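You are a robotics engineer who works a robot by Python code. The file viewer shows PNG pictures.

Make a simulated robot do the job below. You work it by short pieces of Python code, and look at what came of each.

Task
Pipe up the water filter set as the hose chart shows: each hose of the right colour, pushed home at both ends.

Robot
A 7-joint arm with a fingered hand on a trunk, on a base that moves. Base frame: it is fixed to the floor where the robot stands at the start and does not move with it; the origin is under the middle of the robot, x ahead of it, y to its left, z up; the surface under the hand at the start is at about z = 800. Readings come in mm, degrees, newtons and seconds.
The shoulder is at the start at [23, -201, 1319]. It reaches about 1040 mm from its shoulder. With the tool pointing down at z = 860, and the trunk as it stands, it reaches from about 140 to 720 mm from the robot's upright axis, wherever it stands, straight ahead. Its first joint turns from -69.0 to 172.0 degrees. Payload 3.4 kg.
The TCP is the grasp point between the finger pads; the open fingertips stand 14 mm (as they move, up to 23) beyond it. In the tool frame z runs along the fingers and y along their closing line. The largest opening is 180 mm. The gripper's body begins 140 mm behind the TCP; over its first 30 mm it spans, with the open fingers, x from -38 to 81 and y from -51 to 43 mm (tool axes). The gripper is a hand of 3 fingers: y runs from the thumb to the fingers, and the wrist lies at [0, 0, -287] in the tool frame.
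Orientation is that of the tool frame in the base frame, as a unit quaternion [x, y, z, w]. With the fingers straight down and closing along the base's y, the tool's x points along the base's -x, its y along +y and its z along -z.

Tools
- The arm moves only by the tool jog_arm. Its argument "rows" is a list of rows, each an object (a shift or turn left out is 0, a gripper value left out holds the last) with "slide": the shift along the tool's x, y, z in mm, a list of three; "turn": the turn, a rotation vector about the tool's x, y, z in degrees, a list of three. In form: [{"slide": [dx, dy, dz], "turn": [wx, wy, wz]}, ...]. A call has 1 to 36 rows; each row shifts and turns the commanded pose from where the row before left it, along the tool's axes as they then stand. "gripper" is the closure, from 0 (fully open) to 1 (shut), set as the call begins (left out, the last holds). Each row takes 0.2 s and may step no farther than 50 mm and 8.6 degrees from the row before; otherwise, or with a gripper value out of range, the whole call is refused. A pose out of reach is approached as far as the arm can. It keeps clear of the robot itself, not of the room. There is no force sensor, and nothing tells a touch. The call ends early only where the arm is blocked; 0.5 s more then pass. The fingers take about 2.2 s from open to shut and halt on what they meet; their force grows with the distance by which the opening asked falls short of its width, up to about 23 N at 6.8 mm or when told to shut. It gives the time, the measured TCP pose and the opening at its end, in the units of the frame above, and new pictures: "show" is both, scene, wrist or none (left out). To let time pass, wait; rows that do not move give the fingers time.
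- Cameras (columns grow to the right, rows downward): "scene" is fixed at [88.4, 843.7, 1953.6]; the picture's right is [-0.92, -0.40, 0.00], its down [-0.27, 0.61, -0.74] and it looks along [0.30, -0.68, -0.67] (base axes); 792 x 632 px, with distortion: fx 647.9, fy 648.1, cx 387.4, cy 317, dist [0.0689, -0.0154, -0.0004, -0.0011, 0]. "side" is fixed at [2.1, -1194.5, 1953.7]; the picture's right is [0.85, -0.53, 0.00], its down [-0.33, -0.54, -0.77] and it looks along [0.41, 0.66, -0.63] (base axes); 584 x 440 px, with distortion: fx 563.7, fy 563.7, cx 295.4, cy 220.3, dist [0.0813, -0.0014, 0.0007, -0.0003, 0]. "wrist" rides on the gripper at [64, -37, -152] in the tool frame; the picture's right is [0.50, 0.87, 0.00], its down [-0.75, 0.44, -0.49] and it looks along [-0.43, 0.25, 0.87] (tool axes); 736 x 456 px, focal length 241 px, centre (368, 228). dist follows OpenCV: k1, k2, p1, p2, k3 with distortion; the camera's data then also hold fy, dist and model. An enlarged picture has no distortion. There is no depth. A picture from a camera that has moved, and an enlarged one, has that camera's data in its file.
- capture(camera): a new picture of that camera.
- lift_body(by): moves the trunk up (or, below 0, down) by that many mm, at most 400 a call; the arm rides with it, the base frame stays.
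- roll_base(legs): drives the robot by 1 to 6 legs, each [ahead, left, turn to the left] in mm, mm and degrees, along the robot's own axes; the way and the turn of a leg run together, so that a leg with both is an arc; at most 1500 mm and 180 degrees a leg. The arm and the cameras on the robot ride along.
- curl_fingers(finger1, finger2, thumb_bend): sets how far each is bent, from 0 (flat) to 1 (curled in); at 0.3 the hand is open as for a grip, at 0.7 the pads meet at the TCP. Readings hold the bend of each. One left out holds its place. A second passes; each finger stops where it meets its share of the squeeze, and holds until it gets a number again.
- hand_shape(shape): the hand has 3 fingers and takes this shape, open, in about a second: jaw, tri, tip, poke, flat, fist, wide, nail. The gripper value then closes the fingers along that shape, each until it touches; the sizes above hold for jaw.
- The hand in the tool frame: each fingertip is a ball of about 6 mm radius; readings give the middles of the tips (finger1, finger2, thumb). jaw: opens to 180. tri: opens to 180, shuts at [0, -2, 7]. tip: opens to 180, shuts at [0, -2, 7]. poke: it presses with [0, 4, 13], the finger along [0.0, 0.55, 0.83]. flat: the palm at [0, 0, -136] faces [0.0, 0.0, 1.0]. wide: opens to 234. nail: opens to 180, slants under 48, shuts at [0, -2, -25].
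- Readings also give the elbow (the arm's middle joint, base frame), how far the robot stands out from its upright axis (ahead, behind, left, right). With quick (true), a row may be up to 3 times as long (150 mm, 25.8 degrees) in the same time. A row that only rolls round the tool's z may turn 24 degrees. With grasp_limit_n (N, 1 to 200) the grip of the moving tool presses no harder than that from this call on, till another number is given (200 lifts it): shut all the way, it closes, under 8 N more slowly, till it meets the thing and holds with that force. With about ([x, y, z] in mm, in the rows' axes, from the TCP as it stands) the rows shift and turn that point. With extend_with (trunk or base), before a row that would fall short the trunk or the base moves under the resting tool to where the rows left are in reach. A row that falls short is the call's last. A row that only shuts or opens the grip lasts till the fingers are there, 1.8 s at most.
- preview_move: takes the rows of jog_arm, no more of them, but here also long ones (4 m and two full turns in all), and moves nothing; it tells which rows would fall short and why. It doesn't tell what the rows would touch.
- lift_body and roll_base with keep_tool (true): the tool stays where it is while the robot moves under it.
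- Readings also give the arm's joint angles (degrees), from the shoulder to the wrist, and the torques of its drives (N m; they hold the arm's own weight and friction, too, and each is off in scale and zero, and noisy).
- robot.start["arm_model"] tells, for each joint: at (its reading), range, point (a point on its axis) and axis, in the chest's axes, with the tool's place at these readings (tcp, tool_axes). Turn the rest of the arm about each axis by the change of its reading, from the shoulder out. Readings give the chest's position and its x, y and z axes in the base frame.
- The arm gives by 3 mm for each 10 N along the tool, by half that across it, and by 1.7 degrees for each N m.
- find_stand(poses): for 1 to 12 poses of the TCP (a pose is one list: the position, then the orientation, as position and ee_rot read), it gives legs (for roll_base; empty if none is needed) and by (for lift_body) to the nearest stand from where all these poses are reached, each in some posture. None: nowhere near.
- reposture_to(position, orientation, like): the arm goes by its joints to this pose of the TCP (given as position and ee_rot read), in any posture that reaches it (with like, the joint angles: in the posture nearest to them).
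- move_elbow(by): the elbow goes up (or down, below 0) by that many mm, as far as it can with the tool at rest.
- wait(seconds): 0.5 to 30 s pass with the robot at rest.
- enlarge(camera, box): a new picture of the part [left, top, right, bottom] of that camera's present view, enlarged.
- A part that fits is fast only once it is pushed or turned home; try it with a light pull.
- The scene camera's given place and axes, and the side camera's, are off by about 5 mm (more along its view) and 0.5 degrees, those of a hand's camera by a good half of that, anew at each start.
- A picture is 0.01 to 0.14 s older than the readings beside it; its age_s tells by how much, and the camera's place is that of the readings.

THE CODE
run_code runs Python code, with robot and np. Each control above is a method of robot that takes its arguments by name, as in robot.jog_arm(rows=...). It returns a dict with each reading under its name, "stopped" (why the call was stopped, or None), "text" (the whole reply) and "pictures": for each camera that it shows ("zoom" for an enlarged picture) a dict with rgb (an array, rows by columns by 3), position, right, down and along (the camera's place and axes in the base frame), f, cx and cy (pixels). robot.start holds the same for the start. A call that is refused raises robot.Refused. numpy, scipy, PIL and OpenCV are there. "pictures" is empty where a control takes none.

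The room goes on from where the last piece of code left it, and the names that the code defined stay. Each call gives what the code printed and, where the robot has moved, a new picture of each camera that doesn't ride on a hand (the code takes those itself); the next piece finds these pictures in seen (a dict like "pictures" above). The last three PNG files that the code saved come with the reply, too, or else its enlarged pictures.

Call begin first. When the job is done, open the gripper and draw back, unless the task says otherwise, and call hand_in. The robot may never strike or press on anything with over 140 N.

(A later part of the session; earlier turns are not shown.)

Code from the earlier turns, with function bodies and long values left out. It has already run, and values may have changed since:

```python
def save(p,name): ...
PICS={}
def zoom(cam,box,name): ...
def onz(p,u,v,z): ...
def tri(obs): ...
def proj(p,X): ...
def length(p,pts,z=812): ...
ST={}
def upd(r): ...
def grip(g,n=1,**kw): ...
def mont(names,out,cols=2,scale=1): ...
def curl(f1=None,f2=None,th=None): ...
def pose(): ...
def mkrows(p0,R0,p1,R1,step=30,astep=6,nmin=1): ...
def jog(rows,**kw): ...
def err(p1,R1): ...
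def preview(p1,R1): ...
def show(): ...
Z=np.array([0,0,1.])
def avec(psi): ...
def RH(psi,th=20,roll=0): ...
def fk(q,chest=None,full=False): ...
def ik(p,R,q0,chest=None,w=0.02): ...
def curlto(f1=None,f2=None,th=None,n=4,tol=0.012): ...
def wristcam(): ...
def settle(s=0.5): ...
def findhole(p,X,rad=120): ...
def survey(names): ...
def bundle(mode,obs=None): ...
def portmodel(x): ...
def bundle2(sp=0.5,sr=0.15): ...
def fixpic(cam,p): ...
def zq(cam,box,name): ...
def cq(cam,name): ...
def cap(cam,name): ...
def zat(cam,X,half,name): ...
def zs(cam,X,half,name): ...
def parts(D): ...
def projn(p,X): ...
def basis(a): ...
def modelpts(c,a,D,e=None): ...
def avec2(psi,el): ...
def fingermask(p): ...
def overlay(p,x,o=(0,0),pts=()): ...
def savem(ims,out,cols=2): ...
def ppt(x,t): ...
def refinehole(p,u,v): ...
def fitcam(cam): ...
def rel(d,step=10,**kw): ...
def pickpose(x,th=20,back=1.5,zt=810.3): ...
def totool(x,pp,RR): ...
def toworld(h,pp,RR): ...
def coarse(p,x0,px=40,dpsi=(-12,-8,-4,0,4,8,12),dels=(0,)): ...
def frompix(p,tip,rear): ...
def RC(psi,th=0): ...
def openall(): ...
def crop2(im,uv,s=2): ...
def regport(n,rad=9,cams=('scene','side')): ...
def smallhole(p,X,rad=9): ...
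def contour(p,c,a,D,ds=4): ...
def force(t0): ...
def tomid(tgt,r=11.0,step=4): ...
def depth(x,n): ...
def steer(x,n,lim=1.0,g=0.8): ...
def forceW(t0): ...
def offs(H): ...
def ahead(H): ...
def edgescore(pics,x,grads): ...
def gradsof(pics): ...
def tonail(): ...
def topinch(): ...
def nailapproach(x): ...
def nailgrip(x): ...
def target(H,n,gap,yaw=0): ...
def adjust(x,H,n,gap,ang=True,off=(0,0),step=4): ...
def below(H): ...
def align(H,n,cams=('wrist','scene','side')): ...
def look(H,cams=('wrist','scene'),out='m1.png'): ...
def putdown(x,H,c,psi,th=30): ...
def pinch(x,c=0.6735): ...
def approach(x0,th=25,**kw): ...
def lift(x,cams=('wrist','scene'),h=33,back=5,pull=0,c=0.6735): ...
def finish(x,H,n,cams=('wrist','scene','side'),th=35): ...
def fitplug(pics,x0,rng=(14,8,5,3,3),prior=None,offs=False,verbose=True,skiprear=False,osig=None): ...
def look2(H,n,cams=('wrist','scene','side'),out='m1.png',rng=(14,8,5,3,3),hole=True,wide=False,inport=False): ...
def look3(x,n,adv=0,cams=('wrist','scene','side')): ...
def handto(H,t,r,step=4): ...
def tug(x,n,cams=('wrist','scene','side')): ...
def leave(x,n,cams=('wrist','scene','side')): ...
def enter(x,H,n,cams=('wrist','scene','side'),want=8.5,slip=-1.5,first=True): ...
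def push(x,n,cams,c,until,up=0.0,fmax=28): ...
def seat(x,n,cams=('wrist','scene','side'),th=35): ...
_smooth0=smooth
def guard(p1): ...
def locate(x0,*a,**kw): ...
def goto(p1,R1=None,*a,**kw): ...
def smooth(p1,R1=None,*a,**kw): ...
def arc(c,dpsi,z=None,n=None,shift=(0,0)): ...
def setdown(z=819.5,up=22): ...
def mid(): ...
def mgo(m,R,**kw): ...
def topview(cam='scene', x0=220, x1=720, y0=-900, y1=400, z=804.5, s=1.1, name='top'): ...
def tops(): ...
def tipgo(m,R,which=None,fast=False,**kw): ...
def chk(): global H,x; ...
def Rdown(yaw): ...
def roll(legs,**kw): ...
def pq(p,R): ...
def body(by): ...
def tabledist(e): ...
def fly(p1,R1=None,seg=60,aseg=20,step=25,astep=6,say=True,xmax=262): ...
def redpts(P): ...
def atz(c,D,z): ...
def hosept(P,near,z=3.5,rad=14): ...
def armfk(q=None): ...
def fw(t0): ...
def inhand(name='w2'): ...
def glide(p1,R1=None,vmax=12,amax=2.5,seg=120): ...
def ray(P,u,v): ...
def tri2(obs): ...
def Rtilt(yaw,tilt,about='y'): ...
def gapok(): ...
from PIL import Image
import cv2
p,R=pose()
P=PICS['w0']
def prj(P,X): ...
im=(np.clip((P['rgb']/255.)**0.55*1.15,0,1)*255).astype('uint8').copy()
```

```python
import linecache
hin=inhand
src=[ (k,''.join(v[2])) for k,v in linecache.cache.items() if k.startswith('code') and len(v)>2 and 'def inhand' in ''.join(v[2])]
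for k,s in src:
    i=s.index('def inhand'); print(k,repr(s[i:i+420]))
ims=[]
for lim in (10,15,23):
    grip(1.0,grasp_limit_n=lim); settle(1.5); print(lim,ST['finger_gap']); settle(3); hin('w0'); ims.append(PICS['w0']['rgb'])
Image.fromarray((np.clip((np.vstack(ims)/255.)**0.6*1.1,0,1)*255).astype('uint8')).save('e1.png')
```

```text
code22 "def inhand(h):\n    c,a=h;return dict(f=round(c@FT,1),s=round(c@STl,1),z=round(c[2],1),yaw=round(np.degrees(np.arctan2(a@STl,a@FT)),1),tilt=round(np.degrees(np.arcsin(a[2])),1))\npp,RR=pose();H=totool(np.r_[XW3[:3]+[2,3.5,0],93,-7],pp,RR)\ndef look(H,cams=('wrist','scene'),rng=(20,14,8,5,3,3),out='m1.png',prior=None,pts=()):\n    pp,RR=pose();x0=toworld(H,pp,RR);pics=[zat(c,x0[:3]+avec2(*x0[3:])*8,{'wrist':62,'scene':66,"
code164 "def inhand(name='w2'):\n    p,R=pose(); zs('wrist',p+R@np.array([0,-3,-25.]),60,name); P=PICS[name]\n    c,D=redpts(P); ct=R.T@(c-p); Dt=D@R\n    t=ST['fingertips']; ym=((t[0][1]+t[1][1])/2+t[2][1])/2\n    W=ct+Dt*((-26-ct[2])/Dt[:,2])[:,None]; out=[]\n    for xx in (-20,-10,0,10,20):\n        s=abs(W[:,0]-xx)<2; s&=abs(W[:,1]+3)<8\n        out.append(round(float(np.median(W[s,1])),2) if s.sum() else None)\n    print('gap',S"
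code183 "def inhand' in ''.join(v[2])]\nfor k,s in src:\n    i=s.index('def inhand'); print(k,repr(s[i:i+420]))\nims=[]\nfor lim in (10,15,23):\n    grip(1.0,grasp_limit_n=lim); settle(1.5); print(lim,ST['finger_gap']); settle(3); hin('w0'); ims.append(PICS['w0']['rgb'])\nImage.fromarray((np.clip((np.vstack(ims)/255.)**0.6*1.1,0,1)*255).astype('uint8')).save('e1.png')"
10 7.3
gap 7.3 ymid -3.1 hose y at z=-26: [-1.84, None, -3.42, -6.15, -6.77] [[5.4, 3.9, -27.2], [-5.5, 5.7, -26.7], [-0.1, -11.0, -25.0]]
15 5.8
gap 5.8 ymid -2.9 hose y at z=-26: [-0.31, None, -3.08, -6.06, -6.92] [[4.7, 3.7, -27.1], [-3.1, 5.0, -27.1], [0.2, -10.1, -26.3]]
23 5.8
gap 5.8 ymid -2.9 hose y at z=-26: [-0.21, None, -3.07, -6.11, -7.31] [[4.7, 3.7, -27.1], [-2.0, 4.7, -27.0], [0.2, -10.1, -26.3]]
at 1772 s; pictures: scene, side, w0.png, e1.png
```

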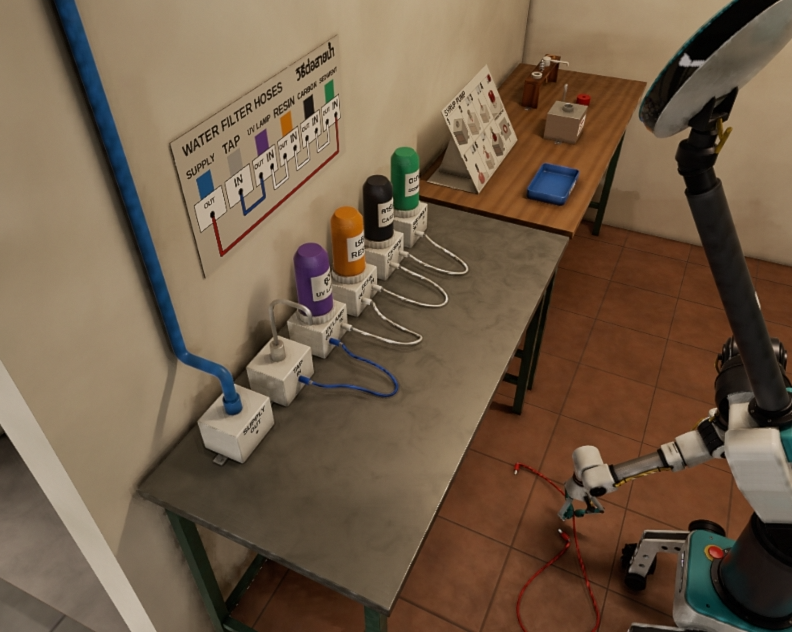

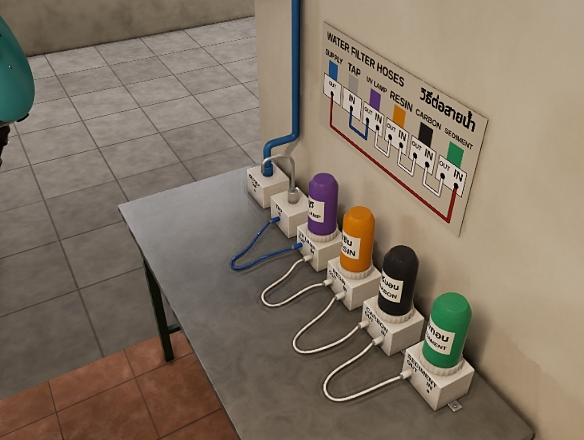

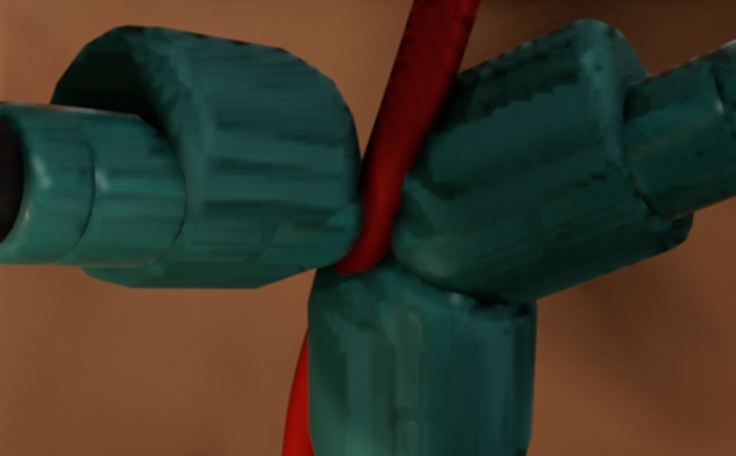

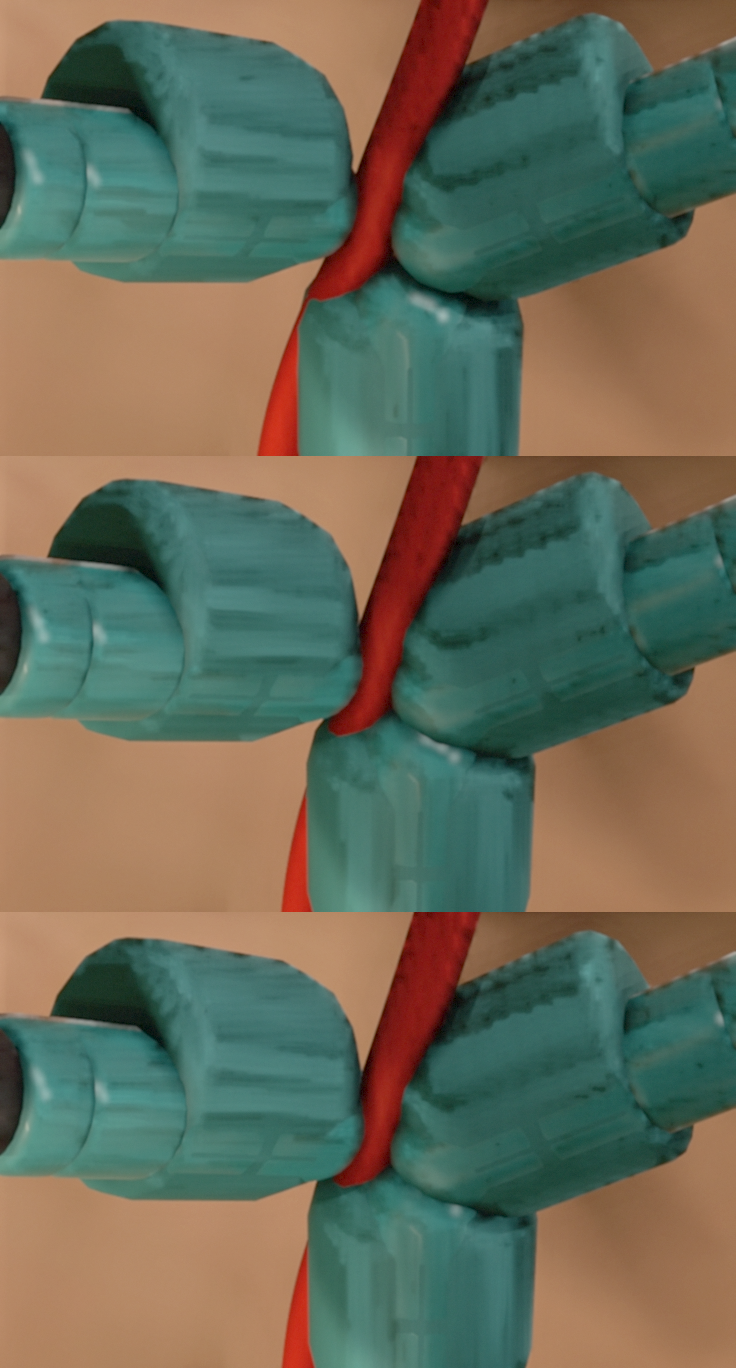

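```python
s=[''.join(v[2]) for k,v in linecache.cache.items() if k=='code22'][0]
i=s.index('def inhand'); j=s.index('\npp,RR',i); exec(s[i:j])   # restore the plug helper; hose version is hin
P=zat('scene',np.array([30,-370,10.]),90,'s2')
def plan(P,cen,half,z,name,sc=2.0):
    n=int(2*half*sc); gx,gy=np.meshgrid(np.arange(n),np.arange(n))
    X=np.stack([cen[0]+(gx-n/2)/sc,cen[1]-(gy-n/2)/sc,np.full(gx.shape,z,float)],-1)-np.array(P['position'])
    d=X@np.array(P['along']); u=P['cx']+P['f']*(X@np.array(P['right']))/d; v=P['cy']+P['f']*(X@np.array(P['down']))/d
    im=cv2.remap(P['rgb'],u.astype('f4'),v.astype('f4'),cv2.INTER_LINEAR); im[d<=0]=0
    im=(np.clip((im/255.)**0.7*1.1,0,1)*255).astype('uint8'); st=50 if half<260 else 100
    for a in range(-2000,2000,st):
        x=int((a-cen[0])*sc+n/2); y=int(n/2-(a-cen[1])*sc)
        if 0<=x<n: cv2.line(im,(x,0),(x,n),(200,200,200),1); cv2.putText(im,str(a),(x+2,12),0,0.4,(255,255,0))
        if 0<=y<n: cv2.line(im,(0,y),(n,y),(200,200,200),1); cv2.putText(im,str(a),(2,y-2),0,0.4,(255,255,0))
    if name: Image.fromarray(im).save(name)
    return im
plan(P,(50,-370),200,8,'e1.png')
W=cap('wrist','w1'); plan(W,(50,-370),200,8,'e2.png')
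```

```text
at 1772 s; pictures: e1.png, w1.png, e2.png
```

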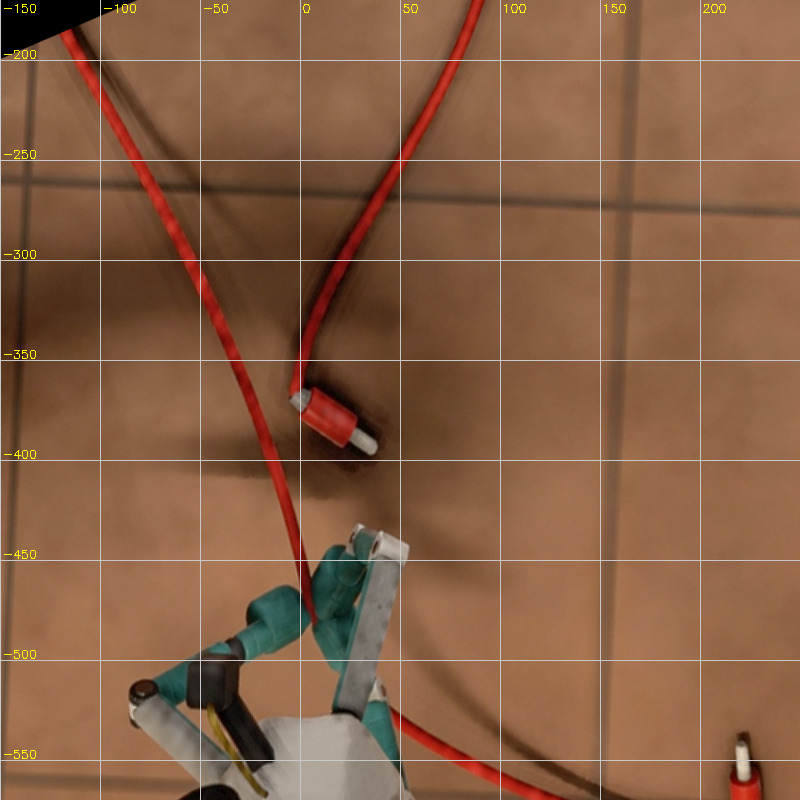

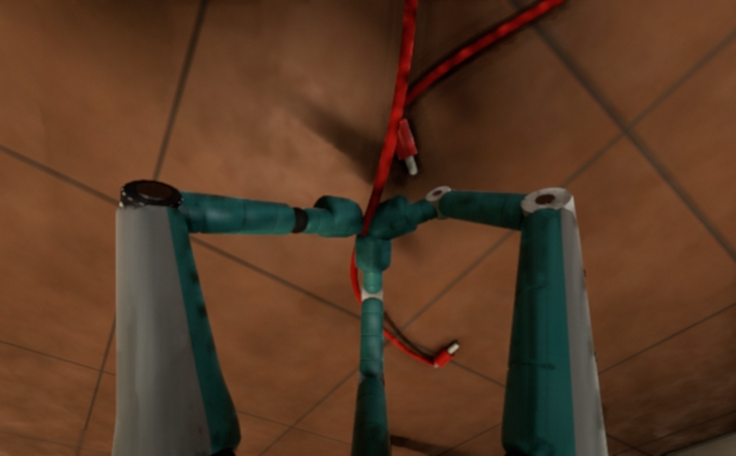

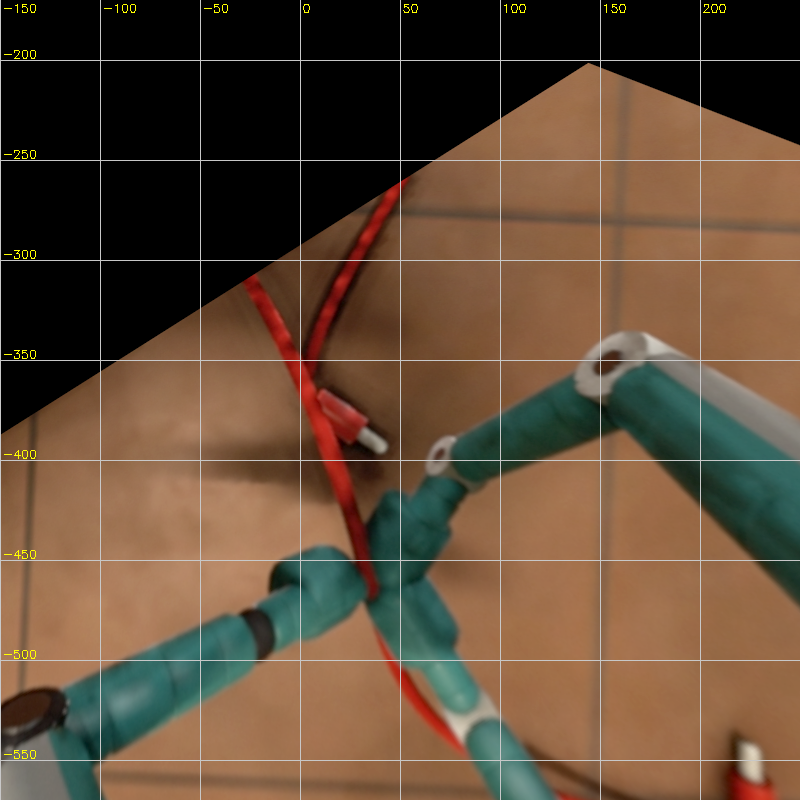

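```python
grip(1.0,grasp_limit_n=12)
Rk=Rdown(104)
_smooth0(np.array([52,-458,45.]),Rk,vmax=8,amax=2); _smooth0(np.array([52,-458,2.]),Rk,vmax=8,amax=2); settle(0.5)
print(ST['position'],ST['finger_gap'])
W=zat('wrist',np.array([25,-400,12.]),130,'w1'); a=plan(W,(30,-400),100,12,None,sc=3.5)
P=zat('scene',np.array([30,-400,10.]),60,'s2'); b=plan(P,(30,-400),100,12,None,sc=3.5)
Image.fromarray(np.hstack([a,b])).save('e1.png')
```

```text
[51.8, -457.7, 2.9] 5.1
at 1779 s; pictures: scene, side, e1.png
```

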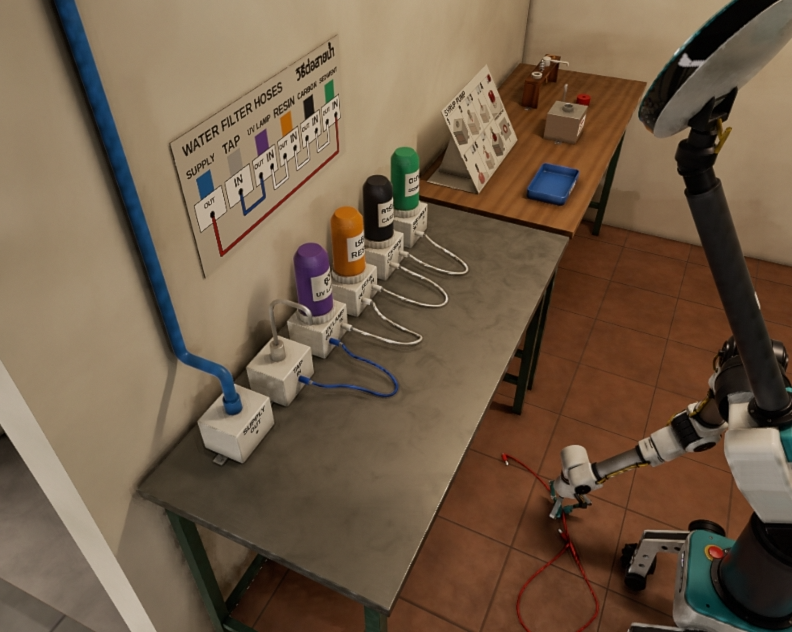

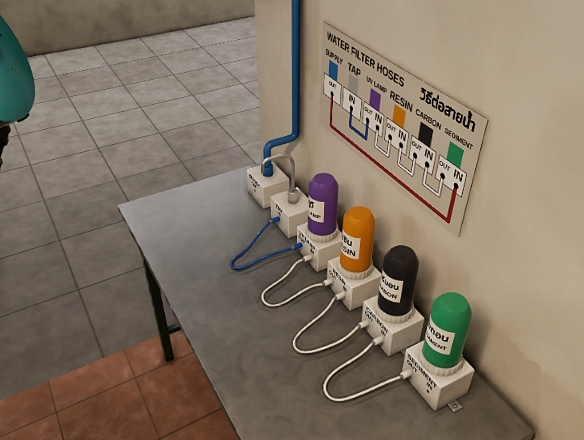

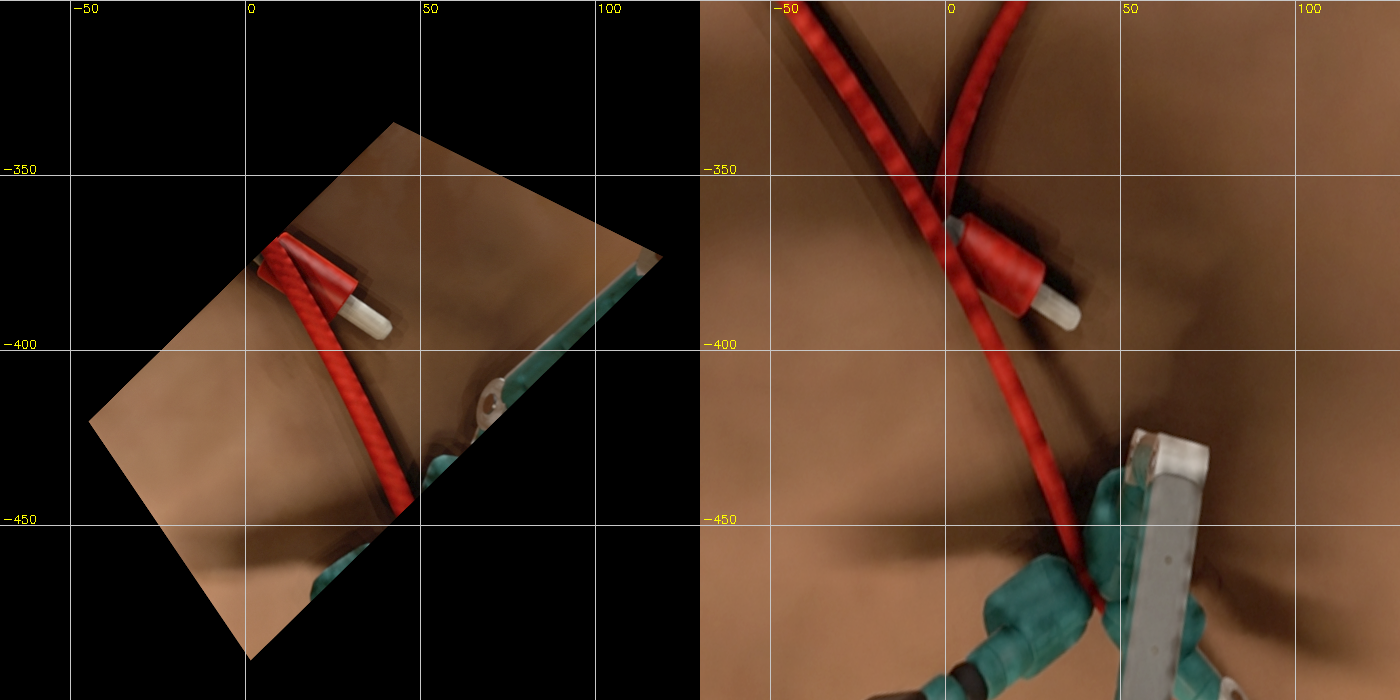

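```python
def both(cen,half=100,z=14,name='e1.png',wh=160):
    W=zat('wrist',np.r_[cen,z],wh,'w1'); a=plan(W,cen,half,z,None,sc=350/half)
    P=zat('scene',np.r_[cen,z],60,'s2'); b=plan(P,cen,half,z,None,sc=350/half)
    Image.fromarray(np.hstack([a,b])).save(name)
_smooth0(np.array([63,-455,2.]),Rk,vmax=4,amax=2); _smooth0(np.array([63,-455,-10.]),Rk,vmax=3,amax=2); settle(0.5)
print(ST['position'],ST['finger_gap'])
both((30,-400),name='e1.png')
```

```text
[63.6, -455.5, -10.6] 5.2
at 1783 s; pictures: scene, side, e1.png
```

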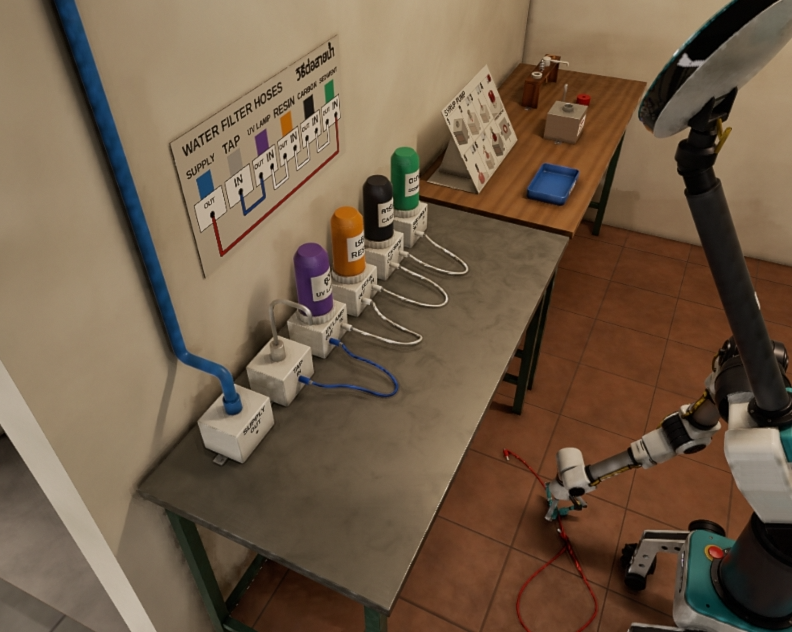

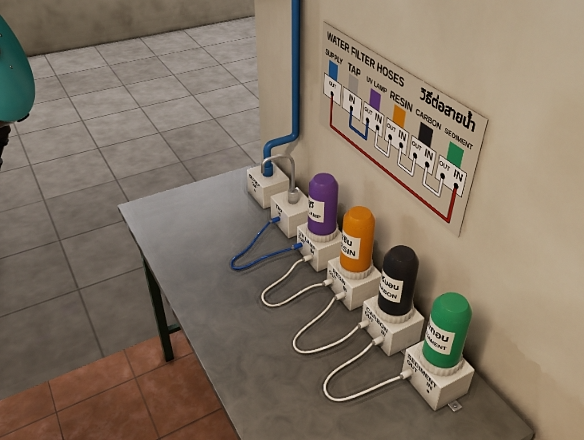

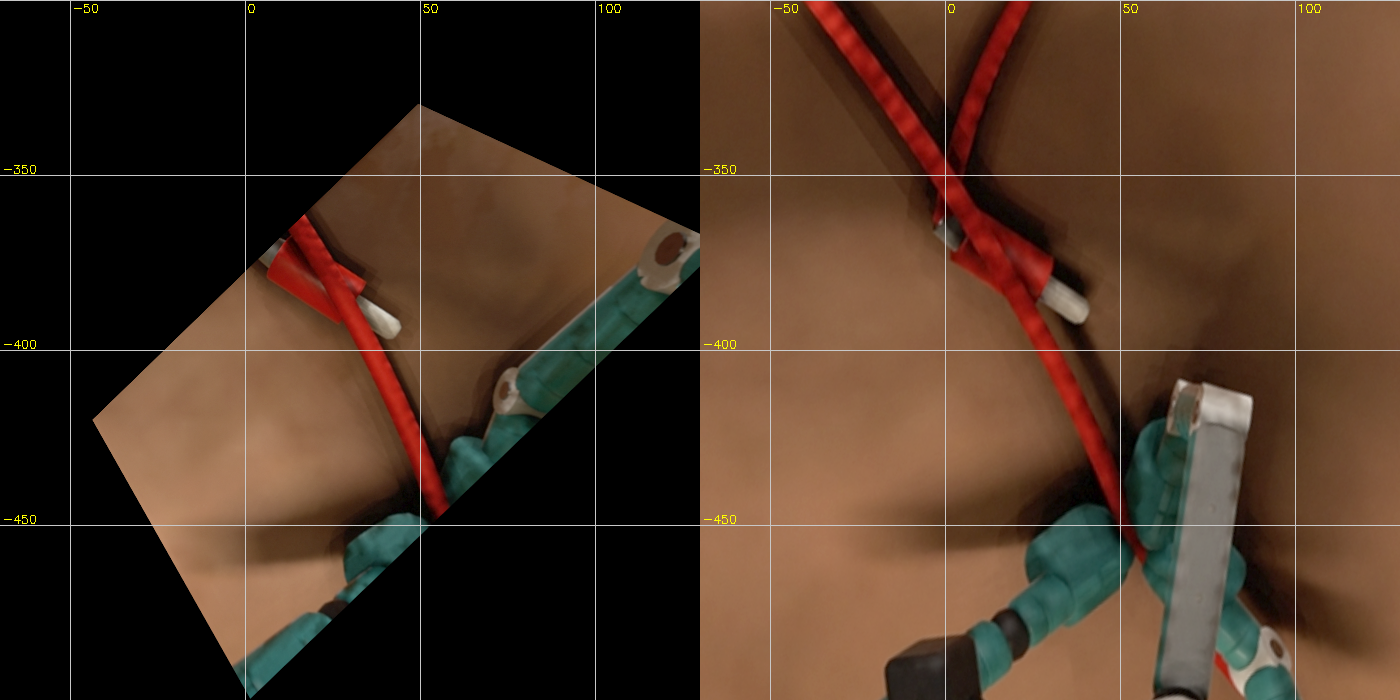

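```python
grip(0.84,grasp_limit_n=8); settle(0.5); hin('w0')
both((30,-400),name='e1.png')
```

```text
gap 29.0 ymid -5.1 hose y at z=-26: [-0.16, -3.2, -7.05, -9.43, -10.8] [[17.9, 9.7, -24.9], [-17.6, 11.1, -23.8], [0.7, -20.6, -24.1]]
at 1785 s; pictures: scene, side, w0.png, e1.png
```

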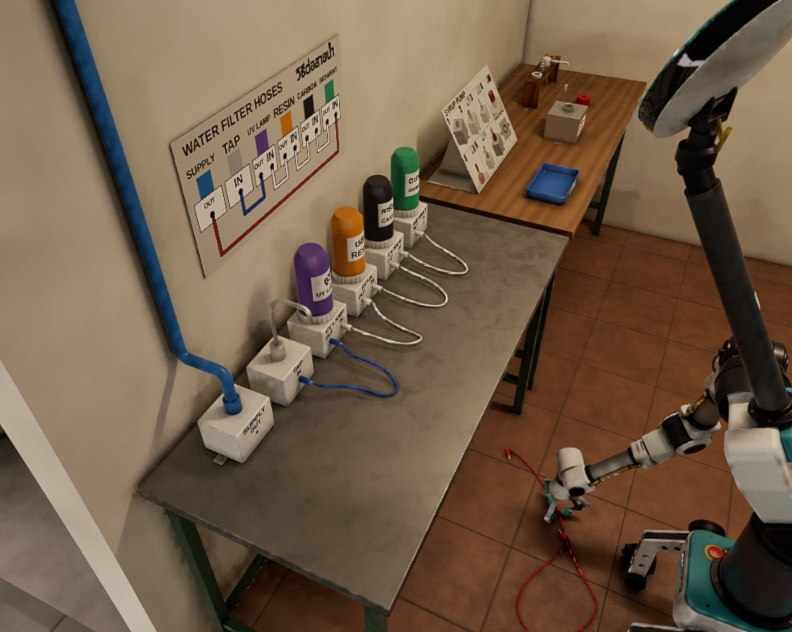

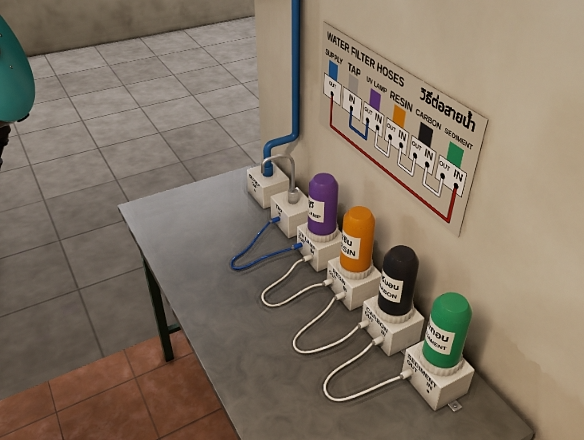

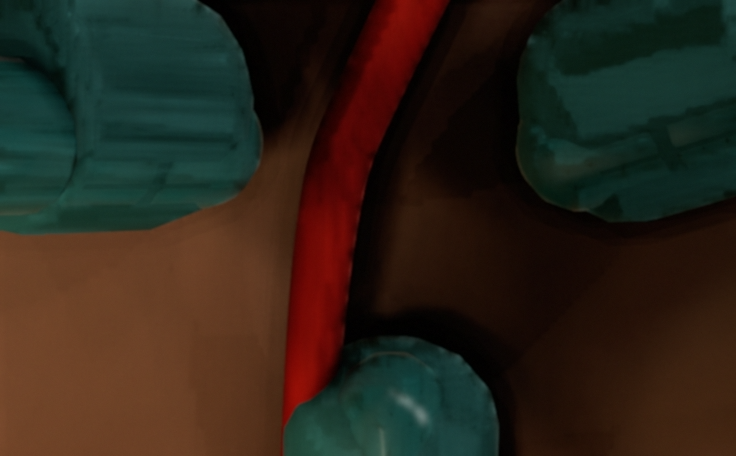

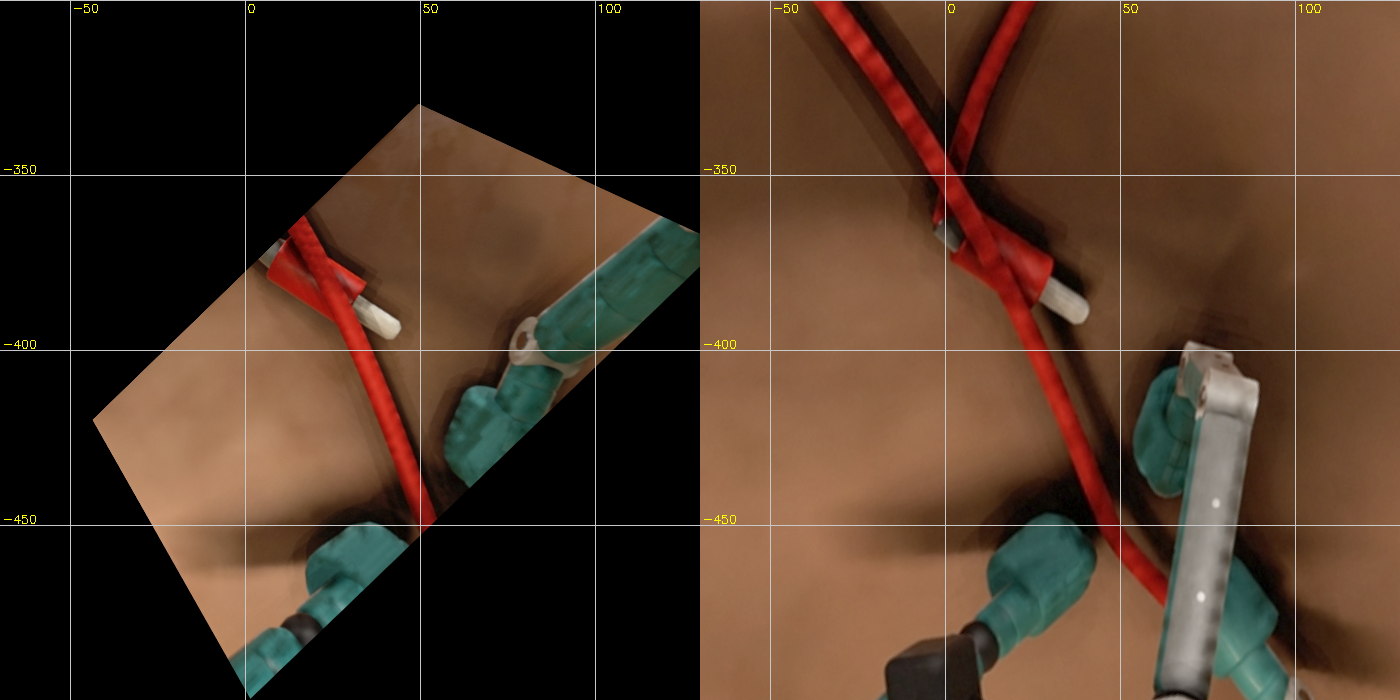

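```python
grip(0.78,grasp_limit_n=8); rel([0,0,30],step=6); rel([0,0,50],step=15)
Rk=Rdown(104); V=[]
for q in ([-10,-470,70],[130,-470,70]):
    _smooth0(np.array(q,float),Rk,vmax=15,amax=3); settle(0.5)
    V.append(dict(zat('wrist',np.array([40,-420,12.]),110,'w1')))
Image.fromarray(np.hstack([plan(v,(30,-410),100,12,None,sc=3.5) for v in V])).save('e1.png')
def heights(V,ys):
    for y in ys:
        best=[]
        for z in np.arange(0,26,1.0):
            xs=[]
            for v in V:
                c,D=redpts(v); W=atz(c,D,z); s=(abs(W[:,1]-y)<1.5)
                xs.append(np.median(W[s,0]) if s.sum()>3 else np.nan)
            best.append((abs(xs[0]-xs[1]),z,xs[0]))
        best=[b for b in best if b[0]==b[0]]
        print(y,np.round(min(best),1) if best else None)
heights(V,range(-400,-480,-10))
```

```text
-400 [ 0.1 20.  36.7]
-410 None
-420 None
-430 None
-440 None
-450 [ 0.1 19.  61. ]
-460 [ 0.3 17.  69. ]
-470 [ 9.1  4.  82.4]
at 1797 s; pictures: scene, side, e1.png
```

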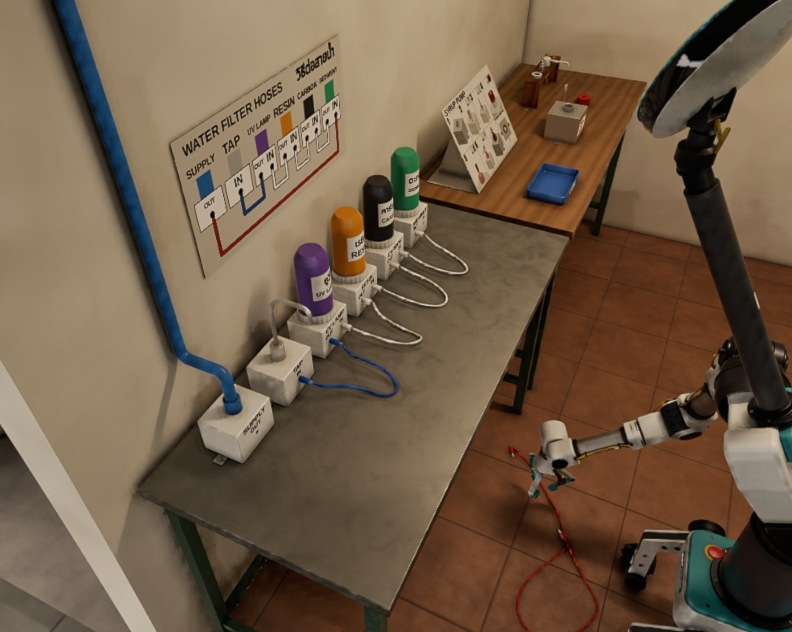

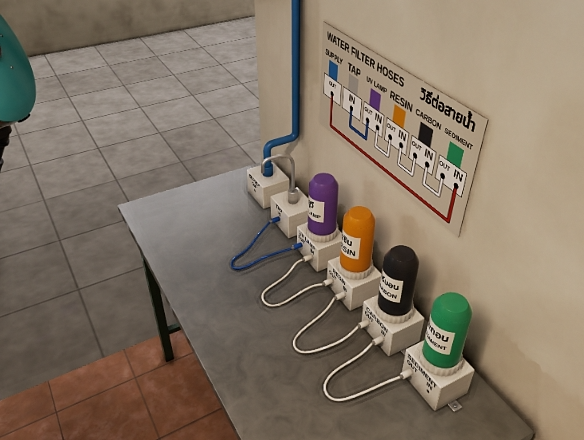

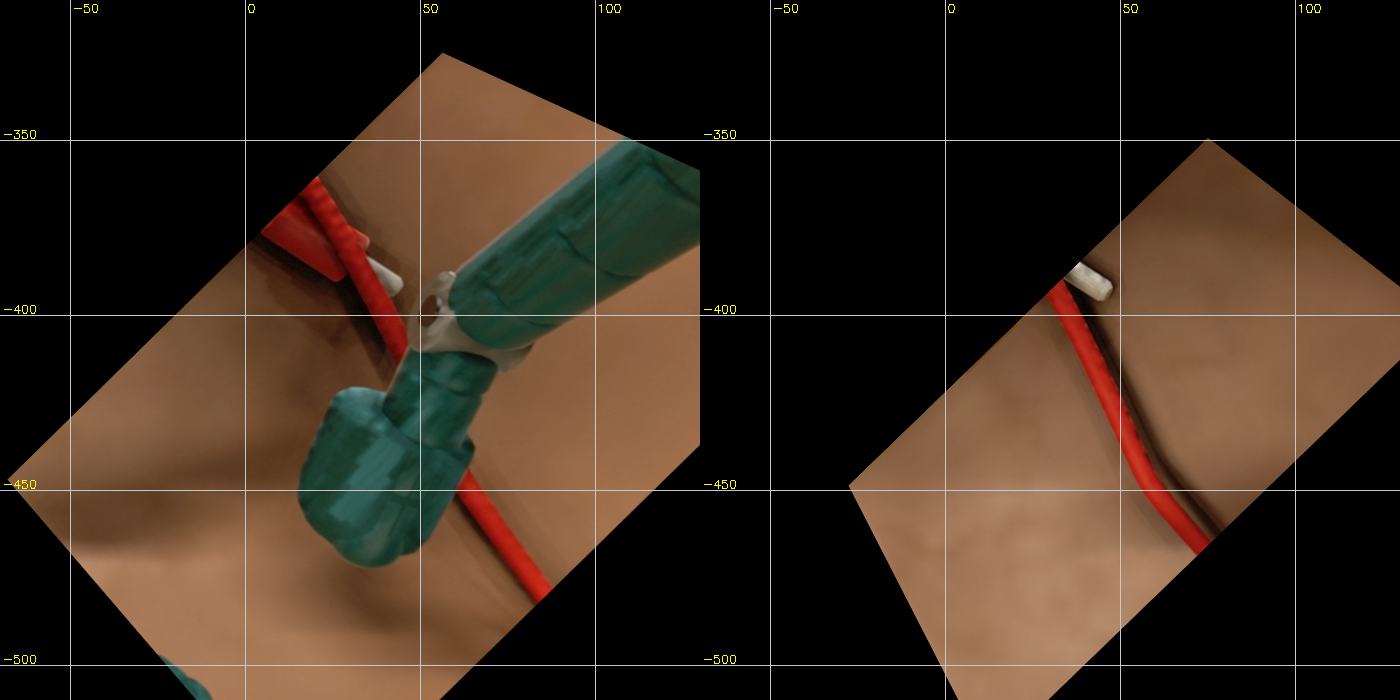

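```python
Rk=Rdown(118); grip(0.83,grasp_limit_n=8)
_smooth0(np.array([70,-455,60.]),Rk,vmax=15,amax=3); _smooth0(np.array([70,-455,12.]),Rk,vmax=8,amax=3); settle(0.5)
print(ST['position']); W=zs('wrist',pose()[0]+Rk@np.array([10,-3,-15.]),110,'w2'); 
c,D=redpts(W); X=(atz(c,D,16)-pose()[0])@pose()[1]
for xx in (-30,-20,-10,0,10,20,30):
    s=(abs(X[:,0]-xx)<2)&(abs(X[:,1])<25); print(xx,np.round(np.median(X[s,1]),1) if s.sum() else None,end='; ')
print(ST['fingertips'])
```

```text
[70.6, -455.3, 11.9]
-30 0.5; -20 -1.2; -10 -3.7; 0 None; 10 -6.3; 20 -6.3; 30 -5.6; [[19.1, 11.9, -24.6], [-18.5, 10.5, -24.7], [-0.1, -21.9, -25.4]]
at 1802 s; pictures: scene, side, w2.png
```

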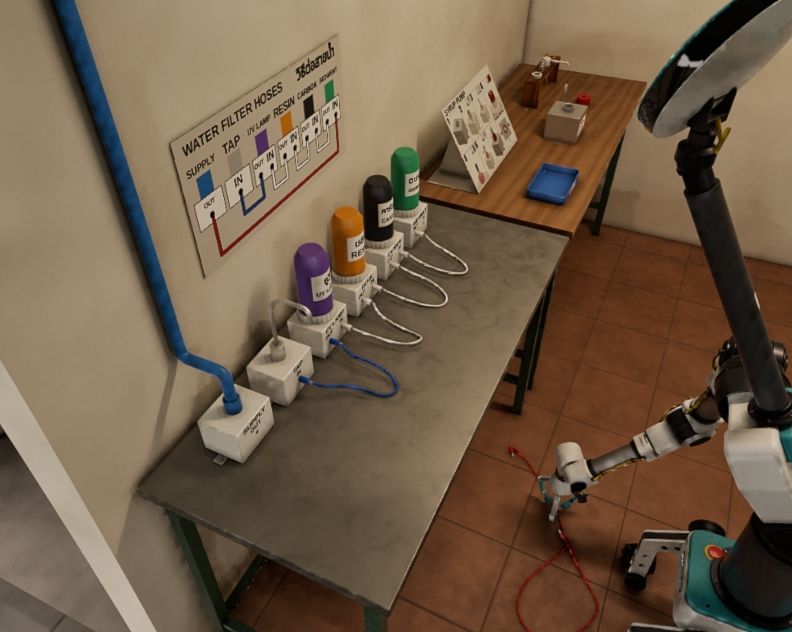

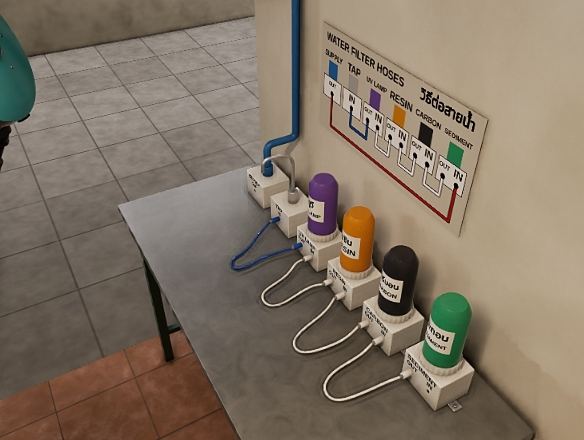

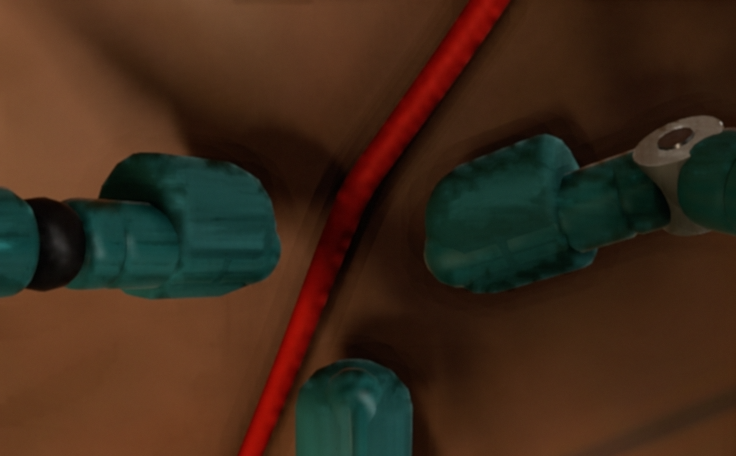

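```python
t0=np.array(ST['joint torques'])
_smooth0(np.array([70,-455,-12.]),Rk,vmax=4,amax=2); _smooth0(np.array([70,-455,-18.]),Rk,vmax=1.5,amax=2); settle(0.5)
print(ST['position'],fw(t0)); hin('w0'); A0=PICS['w0']['rgb']
grip(1.0,grasp_limit_n=7); settle(1.5); print(ST['position'],fw(t0)); hin('w0')
Image.fromarray((np.clip((np.vstack([A0,PICS['w0']['rgb']])/255.)**0.6*1.1,0,1)*255).astype('uint8')).save('e1.png')
```

```text
[70.7, -455.8, -17.9] [ 2.8 -0.2 -7.5]
gap 31.0 ymid -5.3 hose y at z=-26: [1.53, 1.06, -1.47, -2.98, -2.69] [[19.1, 11.9, -24.6], [-18.5, 10.5, -24.7], [-0.1, -21.9, -25.4]]
[71.6, -455.6, -16.9] [ 3.   0.7 -8.9]
gap 0.0 ymid -0.6 hose y at z=-26: [0.94, 1.38, -0.39, -1.18, -0.82] [[4.6, 2.3, -24.2], [-4.6, 3.2, -23.6], [0.2, -4.0, -25.1]]
at 1810 s; pictures: scene, side, w0.png, e1.png
```

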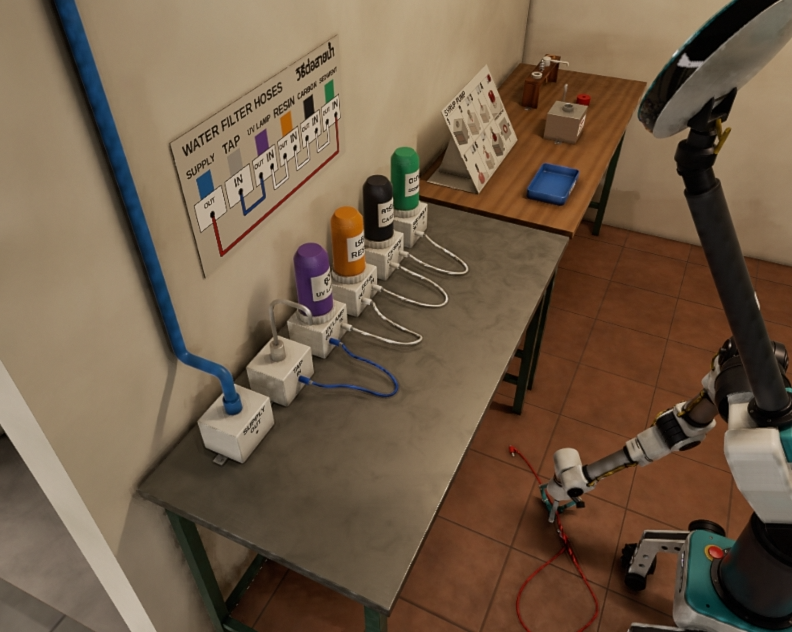

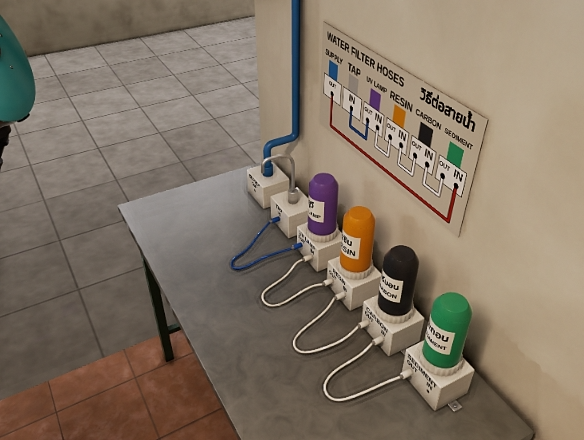

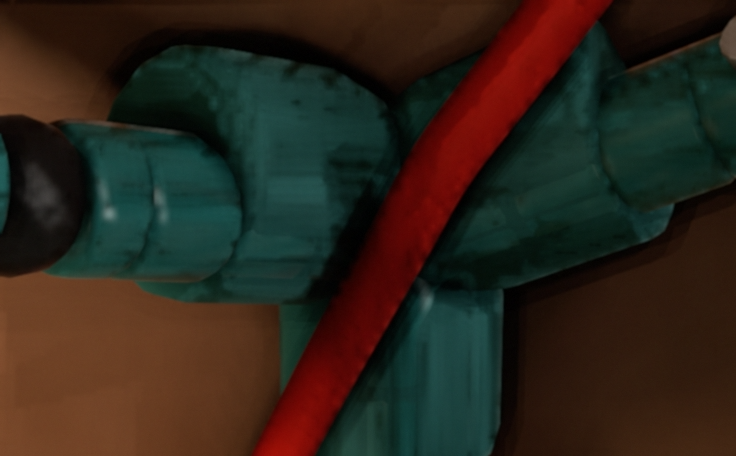

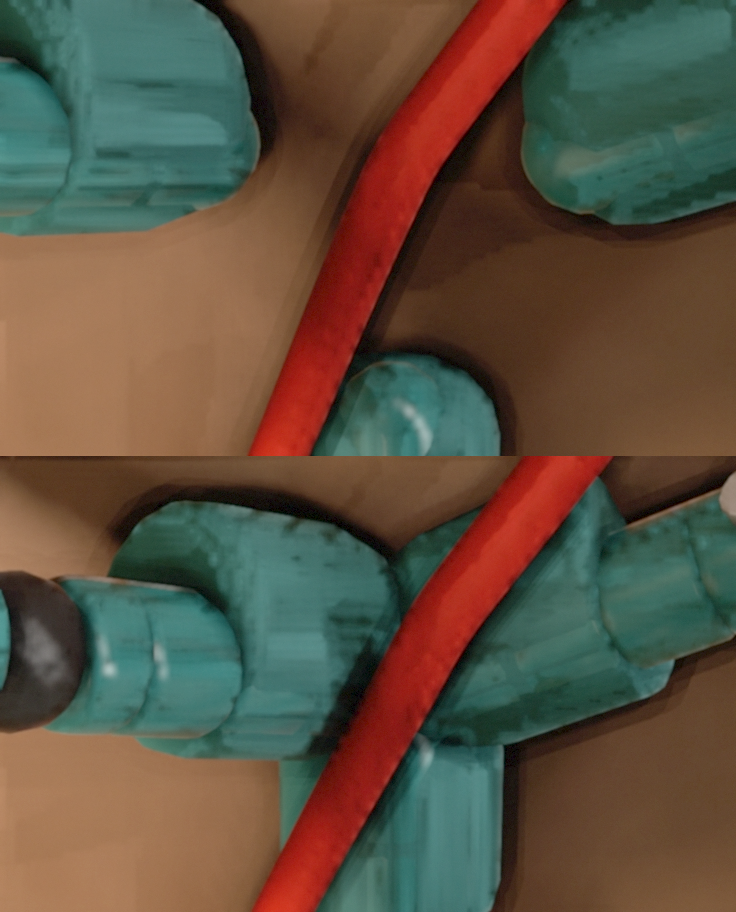

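```python
rel([0,0,8],step=4); grip(1.0,grasp_limit_n=18); print(ST['finger_gap'])
Rk=Rdown(112)
glide([60,-430,120],Rk,vmax=8); glide([40,-380,300],Rk,vmax=12); settle(1)
hin('w0'); cap('wrist','w1'); zs('scene',np.array([30,-330,150.]),130,'s2')
```

```text
0.0
[  62. -428.  120.] elbow [-255. -533.  557.] 552 [ 22.  26. -32.  91.  18. -71.  10.] gap 0.0
[  39. -380.  299.] elbow [-278. -555.  564.] 571 [ 18.  29. -31. 125.  17. -98.  19.] gap 0.0
gap 0.0 ymid -0.8 hose y at z=-26: [3.8, 2.81, 1.21, -1.16, -4.49] [[4.6, 2.3, -24.2], [-3.4, 2.3, -23.6], [0.2, -3.8, -25.3]]
at 1825 s; pictures: scene, side, w0.png, w1.png, s2.png
```

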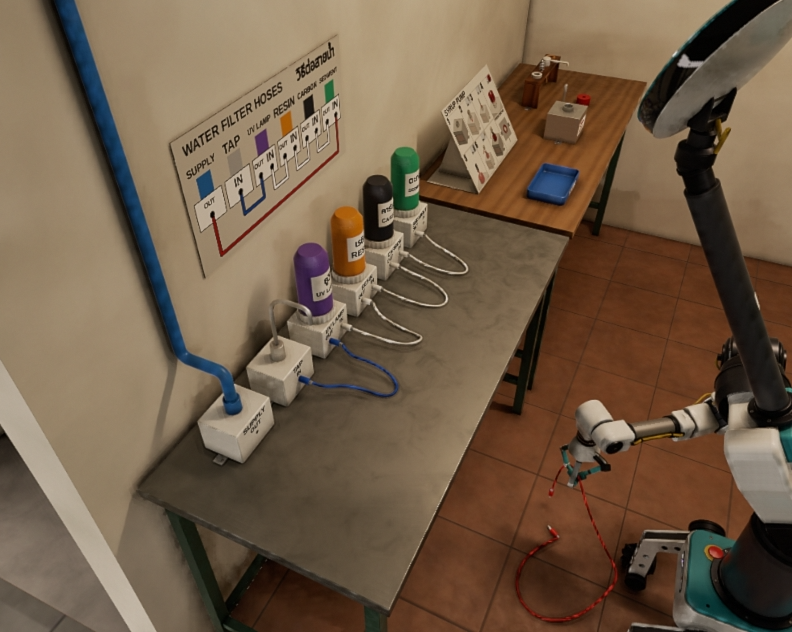

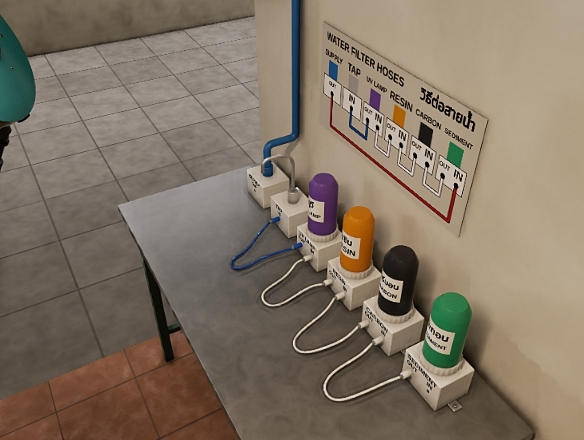

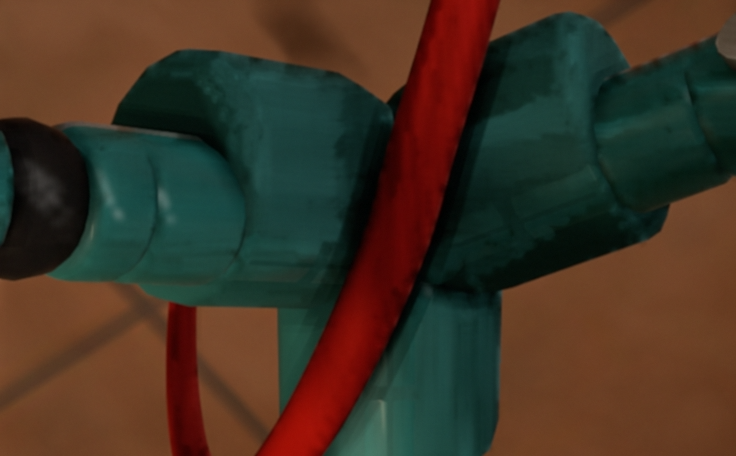

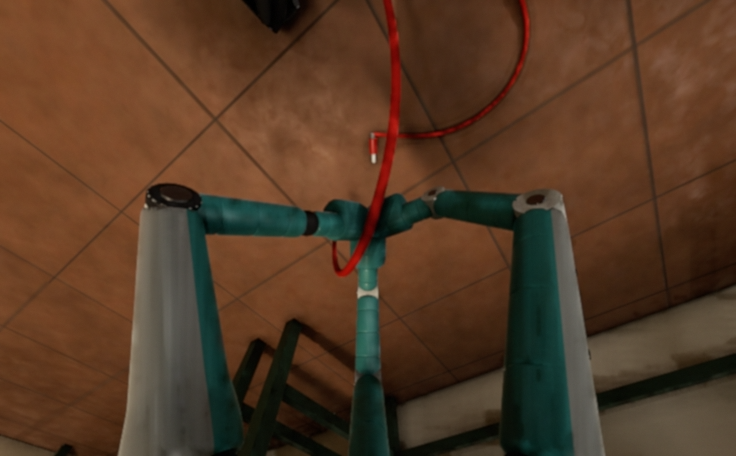

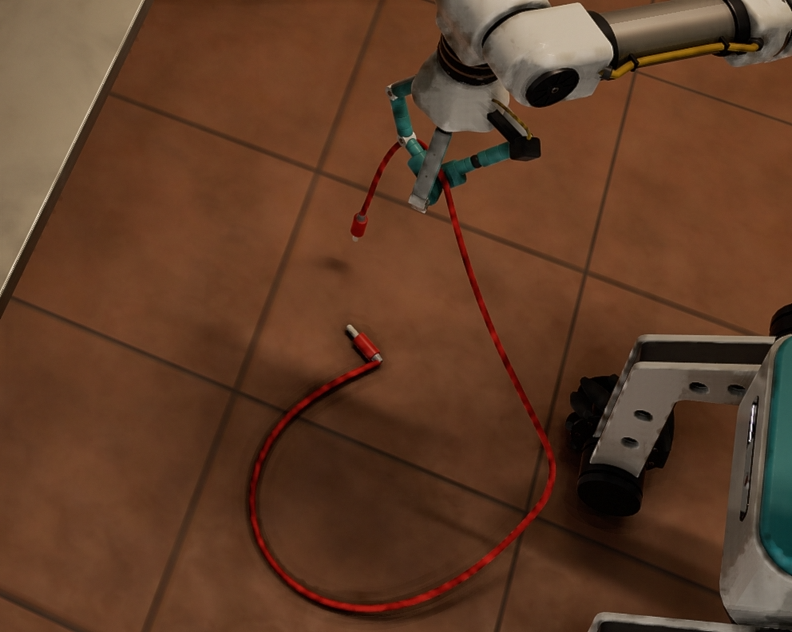

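```python
def hang(name='s2',half=110,dz=-150):
    p,R=pose(); P=zat('scene',p+np.array([0,0,dz]),half,name); im=P['rgb'].copy()
    q=p+R@np.array([0,0,-30.])-R[:,0]*45
    for d in range(0,400,50):
        uv,_=prj(P,q-Z*d); cv2.circle(im,tuple(int(a) for a in uv),2,(255,255,0),-1); cv2.putText(im,str(d),(int(uv[0])-40,int(uv[1])+4),0,0.4,(255,255,0))
    return im
a=hang(half=70)
glide([50,-290,320],Rk,vmax=10); body(150); settle(1)
b=hang(half=70)
Image.fromarray(np.hstack([a,b])).save('e1.png'); cap('wrist','w1')
```

```text
[  50. -291.  319.] elbow [-250. -488.  539.] 556 [  24.   19.  -40.  124.   10. -106.   24.] gap 0.0
trunk [-177.0, 365.0] None [50.7, -289.6, 468.1] [-269.5, -459.6, 689.8]
at 1832 s; pictures: scene, side, e1.png, w1.png
```

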